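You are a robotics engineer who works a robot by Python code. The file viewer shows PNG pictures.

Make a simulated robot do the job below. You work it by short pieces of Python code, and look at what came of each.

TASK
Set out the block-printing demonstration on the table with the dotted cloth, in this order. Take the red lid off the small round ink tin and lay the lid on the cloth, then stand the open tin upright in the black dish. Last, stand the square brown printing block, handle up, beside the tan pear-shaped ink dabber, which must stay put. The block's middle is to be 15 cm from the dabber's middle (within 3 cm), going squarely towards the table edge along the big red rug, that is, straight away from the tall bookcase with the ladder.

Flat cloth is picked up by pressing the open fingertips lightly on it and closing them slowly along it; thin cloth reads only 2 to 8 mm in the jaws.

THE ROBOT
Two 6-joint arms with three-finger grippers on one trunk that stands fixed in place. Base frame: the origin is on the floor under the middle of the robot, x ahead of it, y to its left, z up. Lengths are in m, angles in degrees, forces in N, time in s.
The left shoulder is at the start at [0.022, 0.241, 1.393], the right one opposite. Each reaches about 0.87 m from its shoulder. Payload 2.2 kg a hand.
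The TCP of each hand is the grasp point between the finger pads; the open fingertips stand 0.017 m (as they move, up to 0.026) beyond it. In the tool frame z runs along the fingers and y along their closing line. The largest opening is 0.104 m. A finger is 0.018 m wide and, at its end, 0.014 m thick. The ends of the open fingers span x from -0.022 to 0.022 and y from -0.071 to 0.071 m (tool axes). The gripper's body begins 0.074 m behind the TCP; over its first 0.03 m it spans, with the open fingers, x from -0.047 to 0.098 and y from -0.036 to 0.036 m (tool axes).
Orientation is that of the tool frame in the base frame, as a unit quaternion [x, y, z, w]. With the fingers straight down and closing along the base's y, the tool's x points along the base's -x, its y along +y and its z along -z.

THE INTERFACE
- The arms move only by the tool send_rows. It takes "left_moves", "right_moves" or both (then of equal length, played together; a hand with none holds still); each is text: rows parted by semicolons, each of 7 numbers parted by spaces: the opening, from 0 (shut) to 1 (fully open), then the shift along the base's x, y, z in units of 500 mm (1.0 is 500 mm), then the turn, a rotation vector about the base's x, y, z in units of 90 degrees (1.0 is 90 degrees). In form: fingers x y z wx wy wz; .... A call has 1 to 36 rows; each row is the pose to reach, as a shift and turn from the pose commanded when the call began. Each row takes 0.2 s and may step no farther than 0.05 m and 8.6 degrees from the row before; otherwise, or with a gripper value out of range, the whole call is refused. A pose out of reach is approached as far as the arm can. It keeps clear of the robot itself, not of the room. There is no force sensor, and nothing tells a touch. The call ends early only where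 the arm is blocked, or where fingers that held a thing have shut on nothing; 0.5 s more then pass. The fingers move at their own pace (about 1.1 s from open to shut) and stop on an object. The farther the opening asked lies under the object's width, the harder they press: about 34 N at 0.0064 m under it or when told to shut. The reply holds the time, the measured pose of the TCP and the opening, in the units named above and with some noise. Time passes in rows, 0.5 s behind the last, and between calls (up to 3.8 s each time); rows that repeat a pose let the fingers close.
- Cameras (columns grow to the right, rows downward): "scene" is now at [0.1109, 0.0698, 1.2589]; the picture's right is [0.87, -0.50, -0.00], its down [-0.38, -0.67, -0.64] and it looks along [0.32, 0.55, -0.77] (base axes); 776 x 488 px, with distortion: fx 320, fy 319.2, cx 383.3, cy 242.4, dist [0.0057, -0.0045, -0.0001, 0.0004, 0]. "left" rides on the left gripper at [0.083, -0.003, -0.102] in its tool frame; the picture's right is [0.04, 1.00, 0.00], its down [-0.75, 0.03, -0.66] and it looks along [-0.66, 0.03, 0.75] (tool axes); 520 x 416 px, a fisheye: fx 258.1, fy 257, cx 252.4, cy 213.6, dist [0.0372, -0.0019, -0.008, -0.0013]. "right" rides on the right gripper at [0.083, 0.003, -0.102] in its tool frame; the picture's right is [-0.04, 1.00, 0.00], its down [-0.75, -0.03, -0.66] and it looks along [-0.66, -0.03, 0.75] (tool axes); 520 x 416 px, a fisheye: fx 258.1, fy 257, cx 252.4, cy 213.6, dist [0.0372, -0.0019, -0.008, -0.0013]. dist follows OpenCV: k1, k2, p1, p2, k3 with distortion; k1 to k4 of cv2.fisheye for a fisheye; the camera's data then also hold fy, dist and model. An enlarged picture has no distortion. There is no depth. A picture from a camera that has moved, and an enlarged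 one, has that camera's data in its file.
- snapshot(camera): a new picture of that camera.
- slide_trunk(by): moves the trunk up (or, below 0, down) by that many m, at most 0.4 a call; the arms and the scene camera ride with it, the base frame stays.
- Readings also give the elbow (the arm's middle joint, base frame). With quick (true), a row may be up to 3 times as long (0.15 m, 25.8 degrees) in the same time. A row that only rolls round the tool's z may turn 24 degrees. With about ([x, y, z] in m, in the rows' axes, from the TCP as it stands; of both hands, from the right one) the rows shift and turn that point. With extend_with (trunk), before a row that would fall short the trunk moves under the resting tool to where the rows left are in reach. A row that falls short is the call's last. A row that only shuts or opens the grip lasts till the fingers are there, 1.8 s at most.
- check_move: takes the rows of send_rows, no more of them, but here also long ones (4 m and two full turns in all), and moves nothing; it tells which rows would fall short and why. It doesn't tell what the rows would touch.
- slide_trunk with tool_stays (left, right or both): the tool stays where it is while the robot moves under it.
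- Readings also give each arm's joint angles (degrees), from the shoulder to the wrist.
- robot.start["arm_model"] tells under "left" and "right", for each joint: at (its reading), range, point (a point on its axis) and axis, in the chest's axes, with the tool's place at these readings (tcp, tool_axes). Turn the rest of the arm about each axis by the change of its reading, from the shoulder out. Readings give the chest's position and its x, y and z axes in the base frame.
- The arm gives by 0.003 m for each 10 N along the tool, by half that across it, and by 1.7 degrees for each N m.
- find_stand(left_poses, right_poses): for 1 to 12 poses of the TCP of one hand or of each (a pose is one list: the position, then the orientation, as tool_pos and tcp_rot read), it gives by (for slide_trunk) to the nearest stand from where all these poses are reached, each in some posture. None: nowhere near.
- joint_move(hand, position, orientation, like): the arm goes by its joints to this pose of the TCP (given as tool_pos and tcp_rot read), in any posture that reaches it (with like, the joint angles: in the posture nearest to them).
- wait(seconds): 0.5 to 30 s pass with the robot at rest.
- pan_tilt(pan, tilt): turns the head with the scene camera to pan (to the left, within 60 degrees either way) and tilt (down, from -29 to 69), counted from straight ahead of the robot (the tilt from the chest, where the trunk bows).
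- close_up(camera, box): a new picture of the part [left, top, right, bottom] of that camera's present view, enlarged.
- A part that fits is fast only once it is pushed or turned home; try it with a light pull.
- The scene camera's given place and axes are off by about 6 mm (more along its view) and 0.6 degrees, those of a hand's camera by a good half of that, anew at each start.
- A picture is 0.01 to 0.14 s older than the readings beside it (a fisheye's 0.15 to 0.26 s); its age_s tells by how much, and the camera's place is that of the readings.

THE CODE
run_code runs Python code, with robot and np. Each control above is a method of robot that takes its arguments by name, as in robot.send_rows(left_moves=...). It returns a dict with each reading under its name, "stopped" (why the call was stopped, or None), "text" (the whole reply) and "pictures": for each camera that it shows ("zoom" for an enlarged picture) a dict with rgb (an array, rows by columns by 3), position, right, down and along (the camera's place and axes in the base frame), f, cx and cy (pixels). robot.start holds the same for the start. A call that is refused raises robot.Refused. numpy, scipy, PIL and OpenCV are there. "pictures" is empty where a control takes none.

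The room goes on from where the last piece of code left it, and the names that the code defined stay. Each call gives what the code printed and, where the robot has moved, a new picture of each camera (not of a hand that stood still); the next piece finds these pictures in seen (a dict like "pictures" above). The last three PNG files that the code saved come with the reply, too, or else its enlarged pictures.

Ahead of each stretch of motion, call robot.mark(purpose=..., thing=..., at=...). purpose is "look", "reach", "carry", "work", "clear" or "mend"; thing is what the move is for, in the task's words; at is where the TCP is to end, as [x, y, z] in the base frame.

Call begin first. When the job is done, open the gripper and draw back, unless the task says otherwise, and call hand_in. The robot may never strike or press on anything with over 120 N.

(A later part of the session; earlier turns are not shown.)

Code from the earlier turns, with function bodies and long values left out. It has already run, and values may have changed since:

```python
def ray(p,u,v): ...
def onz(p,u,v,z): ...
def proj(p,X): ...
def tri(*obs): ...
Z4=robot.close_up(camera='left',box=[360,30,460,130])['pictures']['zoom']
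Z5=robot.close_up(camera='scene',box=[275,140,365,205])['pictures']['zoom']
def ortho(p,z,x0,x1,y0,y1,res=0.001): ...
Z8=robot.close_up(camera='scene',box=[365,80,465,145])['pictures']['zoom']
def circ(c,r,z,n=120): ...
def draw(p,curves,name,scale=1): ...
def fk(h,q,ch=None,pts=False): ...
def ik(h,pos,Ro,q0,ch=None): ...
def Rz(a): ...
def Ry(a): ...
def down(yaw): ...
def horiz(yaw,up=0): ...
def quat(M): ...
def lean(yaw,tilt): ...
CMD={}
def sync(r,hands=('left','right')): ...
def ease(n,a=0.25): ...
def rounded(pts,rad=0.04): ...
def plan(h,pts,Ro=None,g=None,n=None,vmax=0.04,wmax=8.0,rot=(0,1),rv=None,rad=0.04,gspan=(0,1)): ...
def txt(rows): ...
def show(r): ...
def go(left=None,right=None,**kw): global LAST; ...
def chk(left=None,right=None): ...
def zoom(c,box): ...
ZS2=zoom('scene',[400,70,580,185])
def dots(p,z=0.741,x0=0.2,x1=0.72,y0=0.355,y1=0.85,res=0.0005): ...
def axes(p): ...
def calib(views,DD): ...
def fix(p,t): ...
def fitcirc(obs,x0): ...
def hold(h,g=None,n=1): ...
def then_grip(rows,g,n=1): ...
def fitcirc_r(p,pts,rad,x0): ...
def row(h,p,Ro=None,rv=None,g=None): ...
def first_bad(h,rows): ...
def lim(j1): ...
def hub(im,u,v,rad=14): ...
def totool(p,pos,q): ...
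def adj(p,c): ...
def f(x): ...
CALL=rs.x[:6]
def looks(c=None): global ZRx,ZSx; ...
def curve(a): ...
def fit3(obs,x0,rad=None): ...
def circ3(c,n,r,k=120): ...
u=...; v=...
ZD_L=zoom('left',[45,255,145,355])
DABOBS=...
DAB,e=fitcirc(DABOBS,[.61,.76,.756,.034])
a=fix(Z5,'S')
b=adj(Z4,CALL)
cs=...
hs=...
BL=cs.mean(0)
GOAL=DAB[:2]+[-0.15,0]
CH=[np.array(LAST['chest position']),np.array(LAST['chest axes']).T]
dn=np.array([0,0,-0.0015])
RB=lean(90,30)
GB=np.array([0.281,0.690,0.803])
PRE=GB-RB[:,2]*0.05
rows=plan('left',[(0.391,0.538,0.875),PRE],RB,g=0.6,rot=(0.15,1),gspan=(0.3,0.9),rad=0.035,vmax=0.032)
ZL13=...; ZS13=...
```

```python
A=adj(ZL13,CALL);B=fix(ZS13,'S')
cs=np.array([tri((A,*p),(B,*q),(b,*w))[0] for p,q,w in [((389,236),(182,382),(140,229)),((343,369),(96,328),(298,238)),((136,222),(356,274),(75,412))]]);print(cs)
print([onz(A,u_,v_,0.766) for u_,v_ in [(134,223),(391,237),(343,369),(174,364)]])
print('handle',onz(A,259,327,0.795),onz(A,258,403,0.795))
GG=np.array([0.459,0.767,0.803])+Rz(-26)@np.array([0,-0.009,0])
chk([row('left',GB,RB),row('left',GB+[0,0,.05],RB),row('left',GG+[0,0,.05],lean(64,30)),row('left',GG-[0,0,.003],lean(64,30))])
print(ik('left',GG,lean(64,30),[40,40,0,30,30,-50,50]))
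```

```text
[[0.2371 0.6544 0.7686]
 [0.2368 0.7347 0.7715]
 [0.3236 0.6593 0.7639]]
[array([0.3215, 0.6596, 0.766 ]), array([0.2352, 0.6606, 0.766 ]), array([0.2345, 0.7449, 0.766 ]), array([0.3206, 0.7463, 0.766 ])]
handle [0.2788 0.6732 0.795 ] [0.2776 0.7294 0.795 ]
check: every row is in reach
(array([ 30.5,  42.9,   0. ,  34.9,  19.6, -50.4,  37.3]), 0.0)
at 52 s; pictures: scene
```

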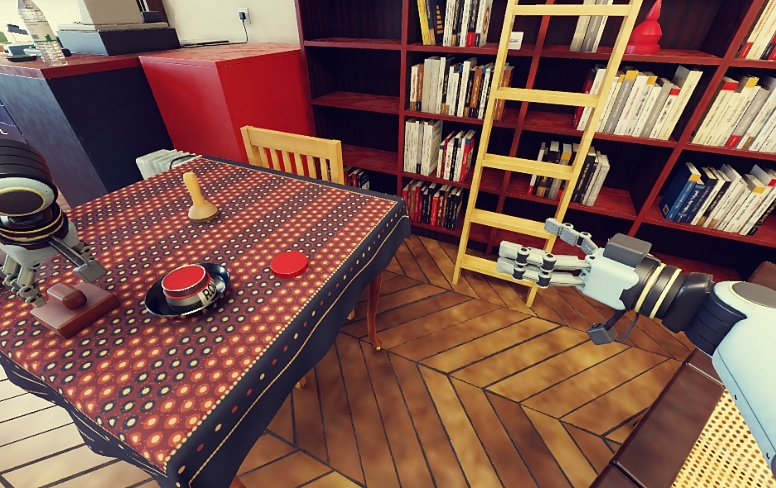

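```python
GB=np.array([0.280,0.6935,0.803])
r=go(then_grip(plan('left',[GB],g=0.5,vmax=0.018),0.1))
ZL14=zoom('left',[140,60,360,280]);ZS14=zoom('scene',[0,245,160,345])
```

```text
stopped: None
t: 53.7
left_tool_pos: [0.2804, 0.6917, 0.8033]
left_tcp_rot: [-0.683, 0.685, 0.181, 0.181]
left_finger_gap: 0.0307
left_joint angles: [-19.4, 60.5, 0.0, 85.8, 29.7, -68.4, 98.3]
left_elbow: [-0.0023, 0.5403, 1.1262]
right_tool_pos: [0.5865, -0.0008, 0.9116]
right_tcp_rot: [-0.392, 0.625, 0.364, 0.568]
right_finger_gap: 0.1038
right_joint angles: [23.4, -5.5, 0.0, 63.2, 81.7, -62.1, -92.1]
right_elbow: [0.1824, -0.2072, 0.9872]
left joints allow a turn about the tool's z of: [270.0, -70.0]
trunk travel left (down, up): [-0.484, 0.257]
chest position: [0.0047, 0.0, 1.293]
chest axes: [[0.9997, 0.0, -0.024], [0.0, 1.0, -0.0003], [0.024, 0.0003, 0.9997]]
head pan, tilt: [25.0, 36.1]
at 54 s; pictures: scene, left, 178_zoom.png, 179_zoom.png
```

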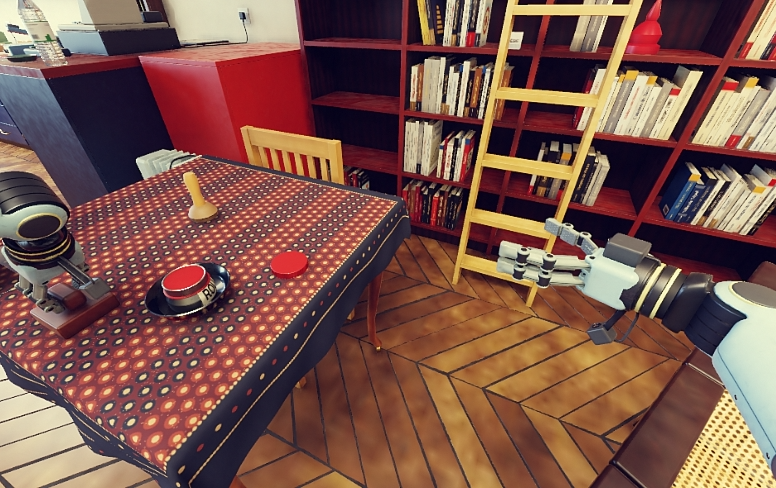

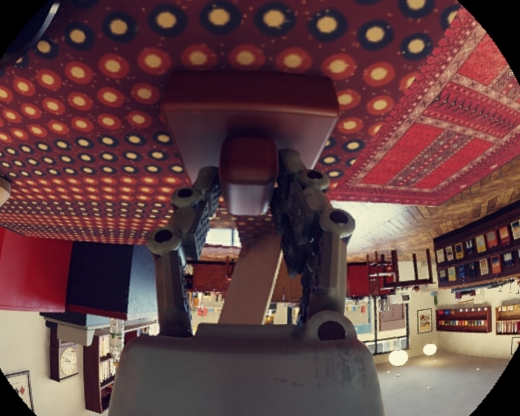

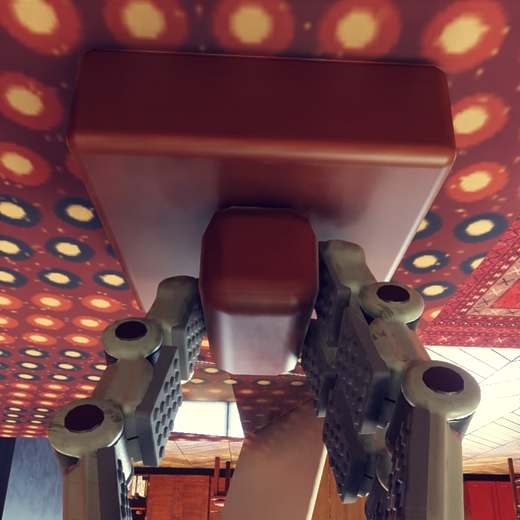

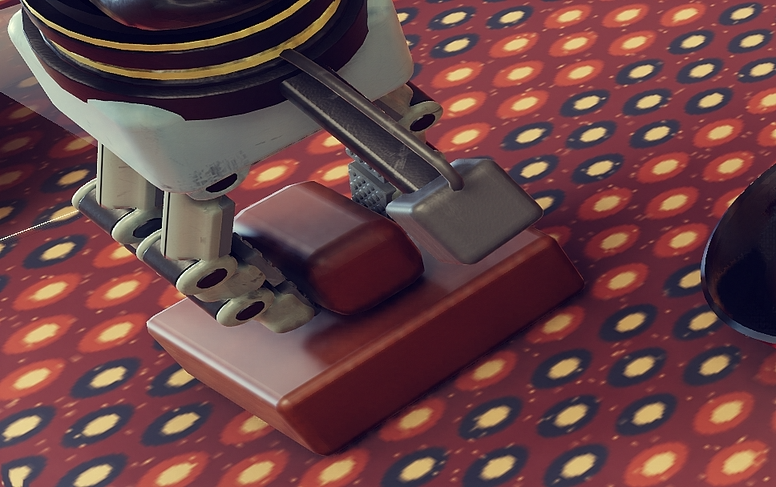

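```python
YG=72;RG=lean(YG,30)
GG=np.array([0.460,0.7675,0.803])+Rz(YG-90)@np.array([0,-0.009,0])
rows=plan('left',[GB+[0,0,0.05],GG+[0,0,0.05],GG+[0,0,0.012]],RG,rot=(0.15,0.85),vmax=0.032,rad=0.03)
print(len(rows))
if 'every row' in chk(rows+[row('left',GG-[0,0,.003],RG)]):
    robot.mark(purpose='carry',thing='printing block',at=GG.tolist())
    r=go(rows)
    ZL15=zoom('left',[140,60,360,280]);ZS15=zoom('scene',[70,160,240,266])
```

```text
11
check: every row is in reach
stopped: None
t: 56.3
left_tool_pos: [0.4563, 0.7593, 0.8158]
left_tcp_rot: [-0.568, 0.782, 0.152, 0.208]
left_finger_gap: 0.0307
left_joint angles: [31.3, 42.8, 0.0, 37.2, 15.0, -56.0, 47.2]
left_elbow: [0.1778, 0.4709, 1.0882]
right_tool_pos: [0.5868, -0.0008, 0.9113]
right_tcp_rot: [-0.392, 0.625, 0.365, 0.568]
right_finger_gap: 0.1038
right_joint angles: [23.4, -5.5, 0.0, 63.2, 81.7, -62.1, -92.1]
right_elbow: [0.185, -0.2067, 0.9885]
left joints allow a turn about the tool's z of: [220.0, -120.0]
trunk travel left (down, up): [-0.484, 0.257]
chest position: [0.0053, 0.0002, 1.293]
chest axes: [[0.9997, -0.0001, -0.0244], [0.0001, 1.0, -0.0004], [0.0244, 0.0004, 0.9997]]
head pan, tilt: [25.0, 36.1]
at 56 s; pictures: scene, left, 183_zoom.png, 184_zoom.png
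```

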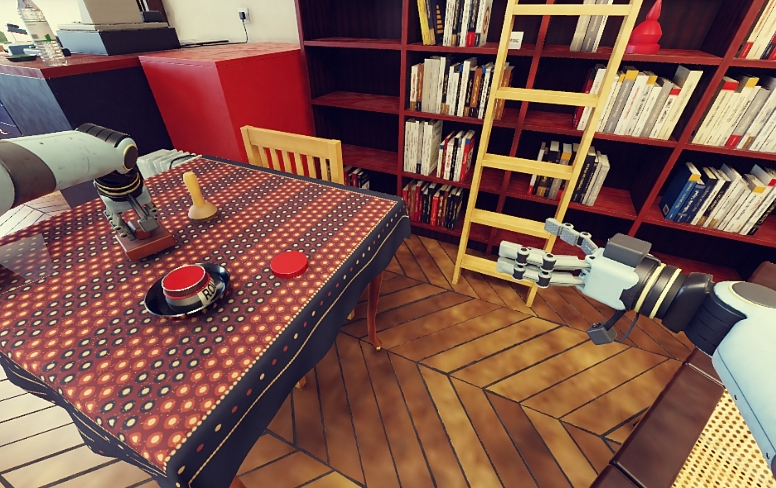

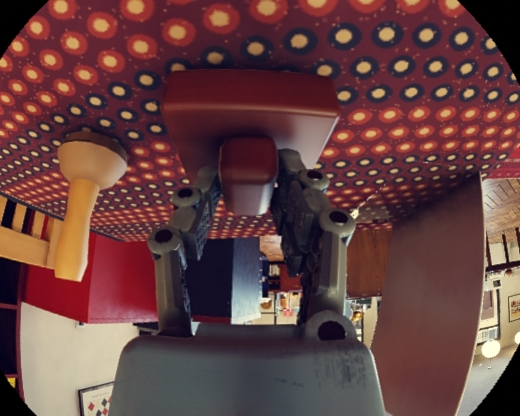

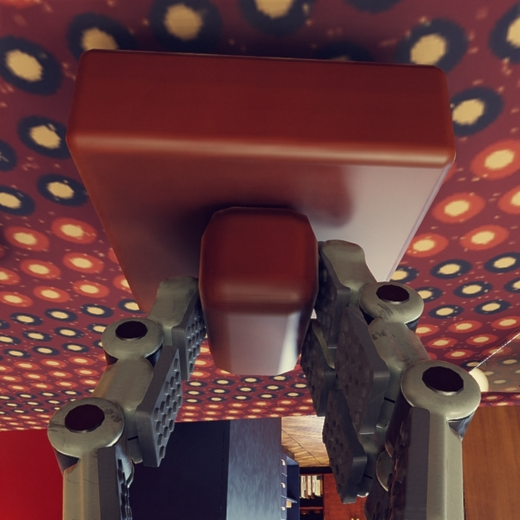

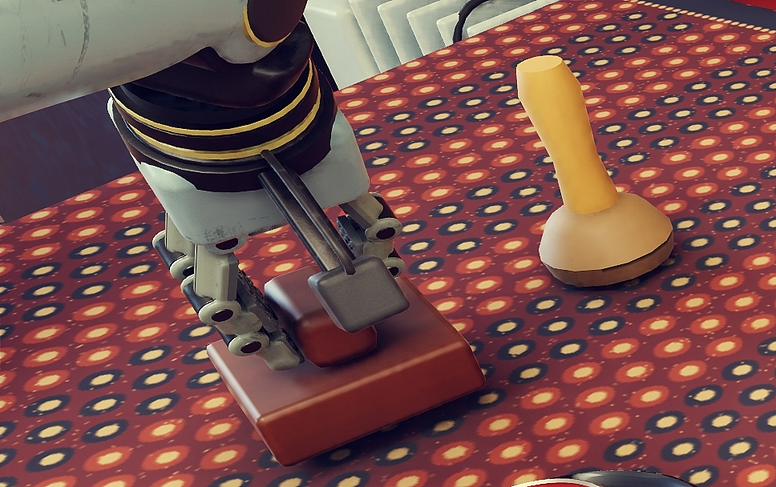

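```python
print('dabber top',tri((adj(ZD_L,CALL),215,381),(fix(ZS15,'S'),539,64)))
r=go(plan('left',[GG+[0,0,-0.001]],n=3))
END=GG+Rz(YG-90)@np.array([0,-0.11,0])+[0,0,0.14]
robot.mark(purpose='clear',thing='printing block',at=END.tolist())
rows=hold('left',0.55)+[(0.55+0.45*min(1,np.linalg.norm(p)/0.12),p,w) for g,p,w in plan('left',[GG-RG[:,2]*0.06,END],vmax=0.035)]
if 'every row' in chk(rows):
    r=go(rows)
    ZS16=zoom('scene',[70,160,240,266]);ZS17=zoom('scene',[130,225,320,345])
    L16=robot.snapshot(camera='left')['pictures']['left'];u1,v1=proj(L16,[0.52,0.767,0.79])[0]
    ZL16=zoom('left',[u1-115,max(0,v1-80),u1+115,v1+110])
```

```text
dabber top (array([0.6103, 0.769 , 0.86  ]), [0.0004644034122324878, 0.000464403412232495])
stopped: None
t: 57.2
left_tool_pos: [0.4557, 0.759, 0.8027]
left_tcp_rot: [-0.567, 0.782, 0.152, 0.208]
left_finger_gap: 0.0307
left_joint angles: [33.7, 41.6, 0.0, 32.0, 13.6, -52.7, 46.2]
left_elbow: [0.1876, 0.4701, 1.0915]
right_tool_pos: [0.5866, -0.0007, 0.9116]
right_tcp_rot: [-0.392, 0.625, 0.364, 0.568]
right_finger_gap: 0.1038
right_joint angles: [23.4, -5.5, 0.0, 63.2, 81.7, -62.1, -92.1]
right_elbow: [0.1819, -0.2092, 0.989]
left joints allow a turn about the tool's z of: [210.0, -120.0]
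trunk travel left (down, up): [-0.484, 0.257]
chest position: [0.0064, 0.001, 1.2925]
chest axes: [[0.9997, 0.0, -0.0241], [0.0, 1.0, -0.0005], [0.0241, 0.0005, 0.9997]]
head pan, tilt: [25.0, 36.1]
check: every row is in reach
stopped: None
t: 59.7
left_tool_pos: [0.4219, 0.6528, 0.942]
left_tcp_rot: [-0.566, 0.782, 0.152, 0.211]
left_finger_gap: 0.1039
left_joint angles: [5.9, 57.9, 0.0, 91.3, 29.3, -86.2, 72.6]
left_elbow: [0.0695, 0.5329, 1.1116]
right_tool_pos: [0.5866, -0.0009, 0.9114]
right_tcp_rot: [-0.392, 0.625, 0.365, 0.568]
right_finger_gap: 0.1038
right_joint angles: [23.4, -5.5, 0.0, 63.1, 81.7, -62.1, -92.1]
right_elbow: [0.1819, -0.2092, 0.989]
left joints allow a turn about the tool's z of: [240.0, -100.0]
trunk travel left (down, up): [-0.484, 0.257]
chest position: [0.0064, 0.0007, 1.2924]
chest axes: [[0.9997, 0.0, -0.0241], [0.0, 1.0, -0.0002], [0.0241, 0.0002, 0.9997]]
head pan, tilt: [25.0, 36.1]
at 60 s; pictures: scene, left, 189_zoom.png, 190_zoom.png, 192_zoom.png
```

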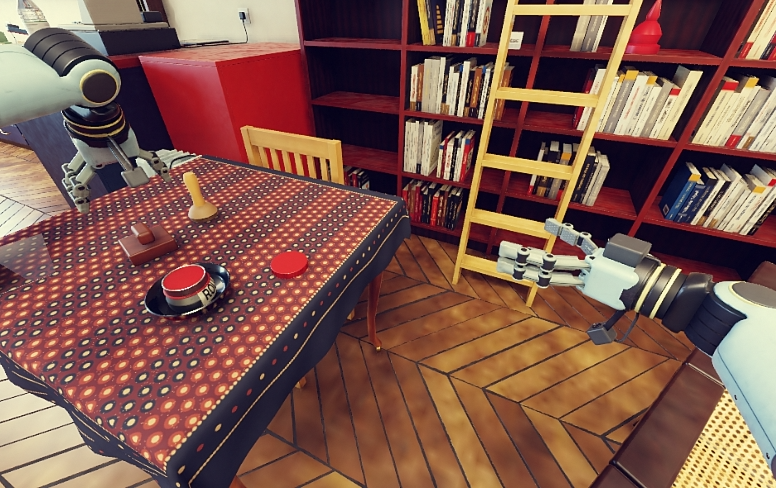

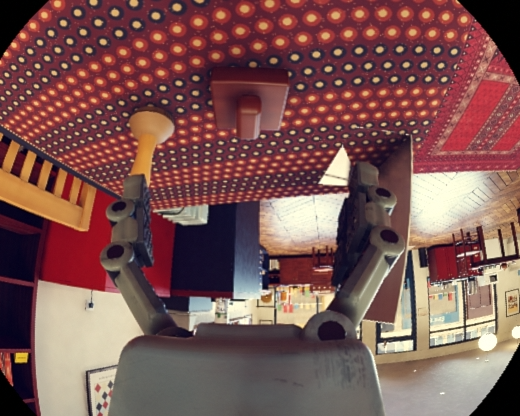

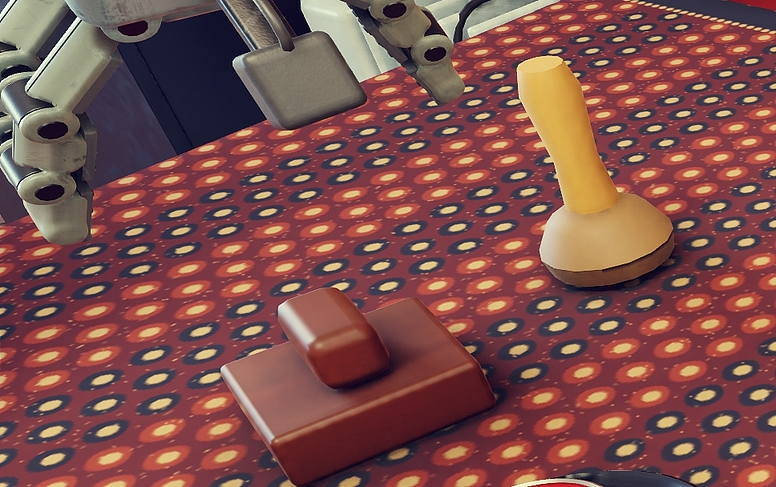

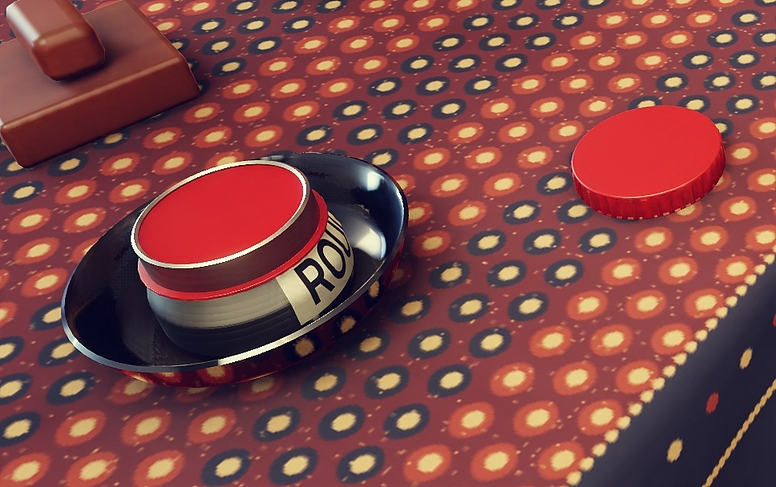

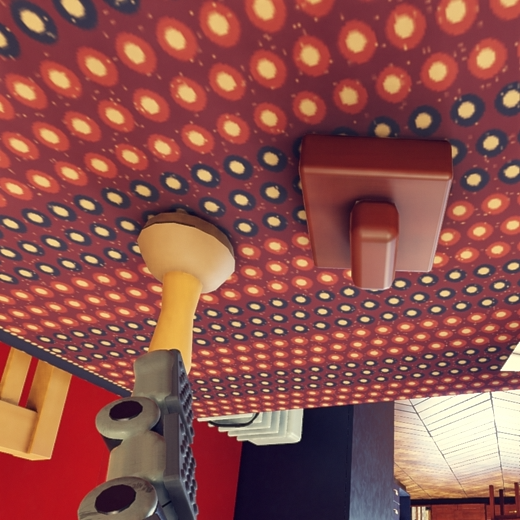

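```python
A=adj(ZL16,CALL);B=fix(ZS16,'S')
ob=[((451,177),(274,441)),((431,270),(221,368)),((315,268),(413,297)),((301,169),(476,362))]
cs=np.array([tri((A,*p),(B,*q))[0] for p,q in ob]);print(cs,cs.mean(0))
d,e=fitcirc([(A,[(138,240),(155,224),(190,224),(220,241),(235,266)]),(B,[(540,255),(560,269),(600,269),(645,254),(673,229)])],[.61,.767,.752,.035]);print('dabber',d,e,'before',DAB)
print('offset',cs.mean(0)[:2]-d[:2])
x,e=fit3([(fix(ZS17,'S'),[(131,240),(160,194),(215,166),(265,160),(310,186),(280,233),(220,263),(170,268)],0,0.0349)],[.39,.54,.795,0,0,.035]);print('tin',x,np.degrees(x[3:5]),e)
```

```text
[[0.4053 0.7391 0.7648]
 [0.431  0.8199 0.7644]
 [0.5167 0.7993 0.7611]
 [0.488  0.7127 0.7633]] [0.4603 0.7677 0.7634]
dabber [0.609  0.7677 0.7547 0.0344] 0.0010519806563557832 before [0.6102 0.7688 0.7522 0.035 ]
offset [-0.1487  0.0001]
tin [ 0.3896  0.5379  0.7971 -0.0023 -0.0049  0.035 ] [-0.1298 -0.2818] 0.00042203050912836826
at 60 s; pictures: none, as the robot has not moved
```

Request:
hand_in()

```text
Handed in.
```

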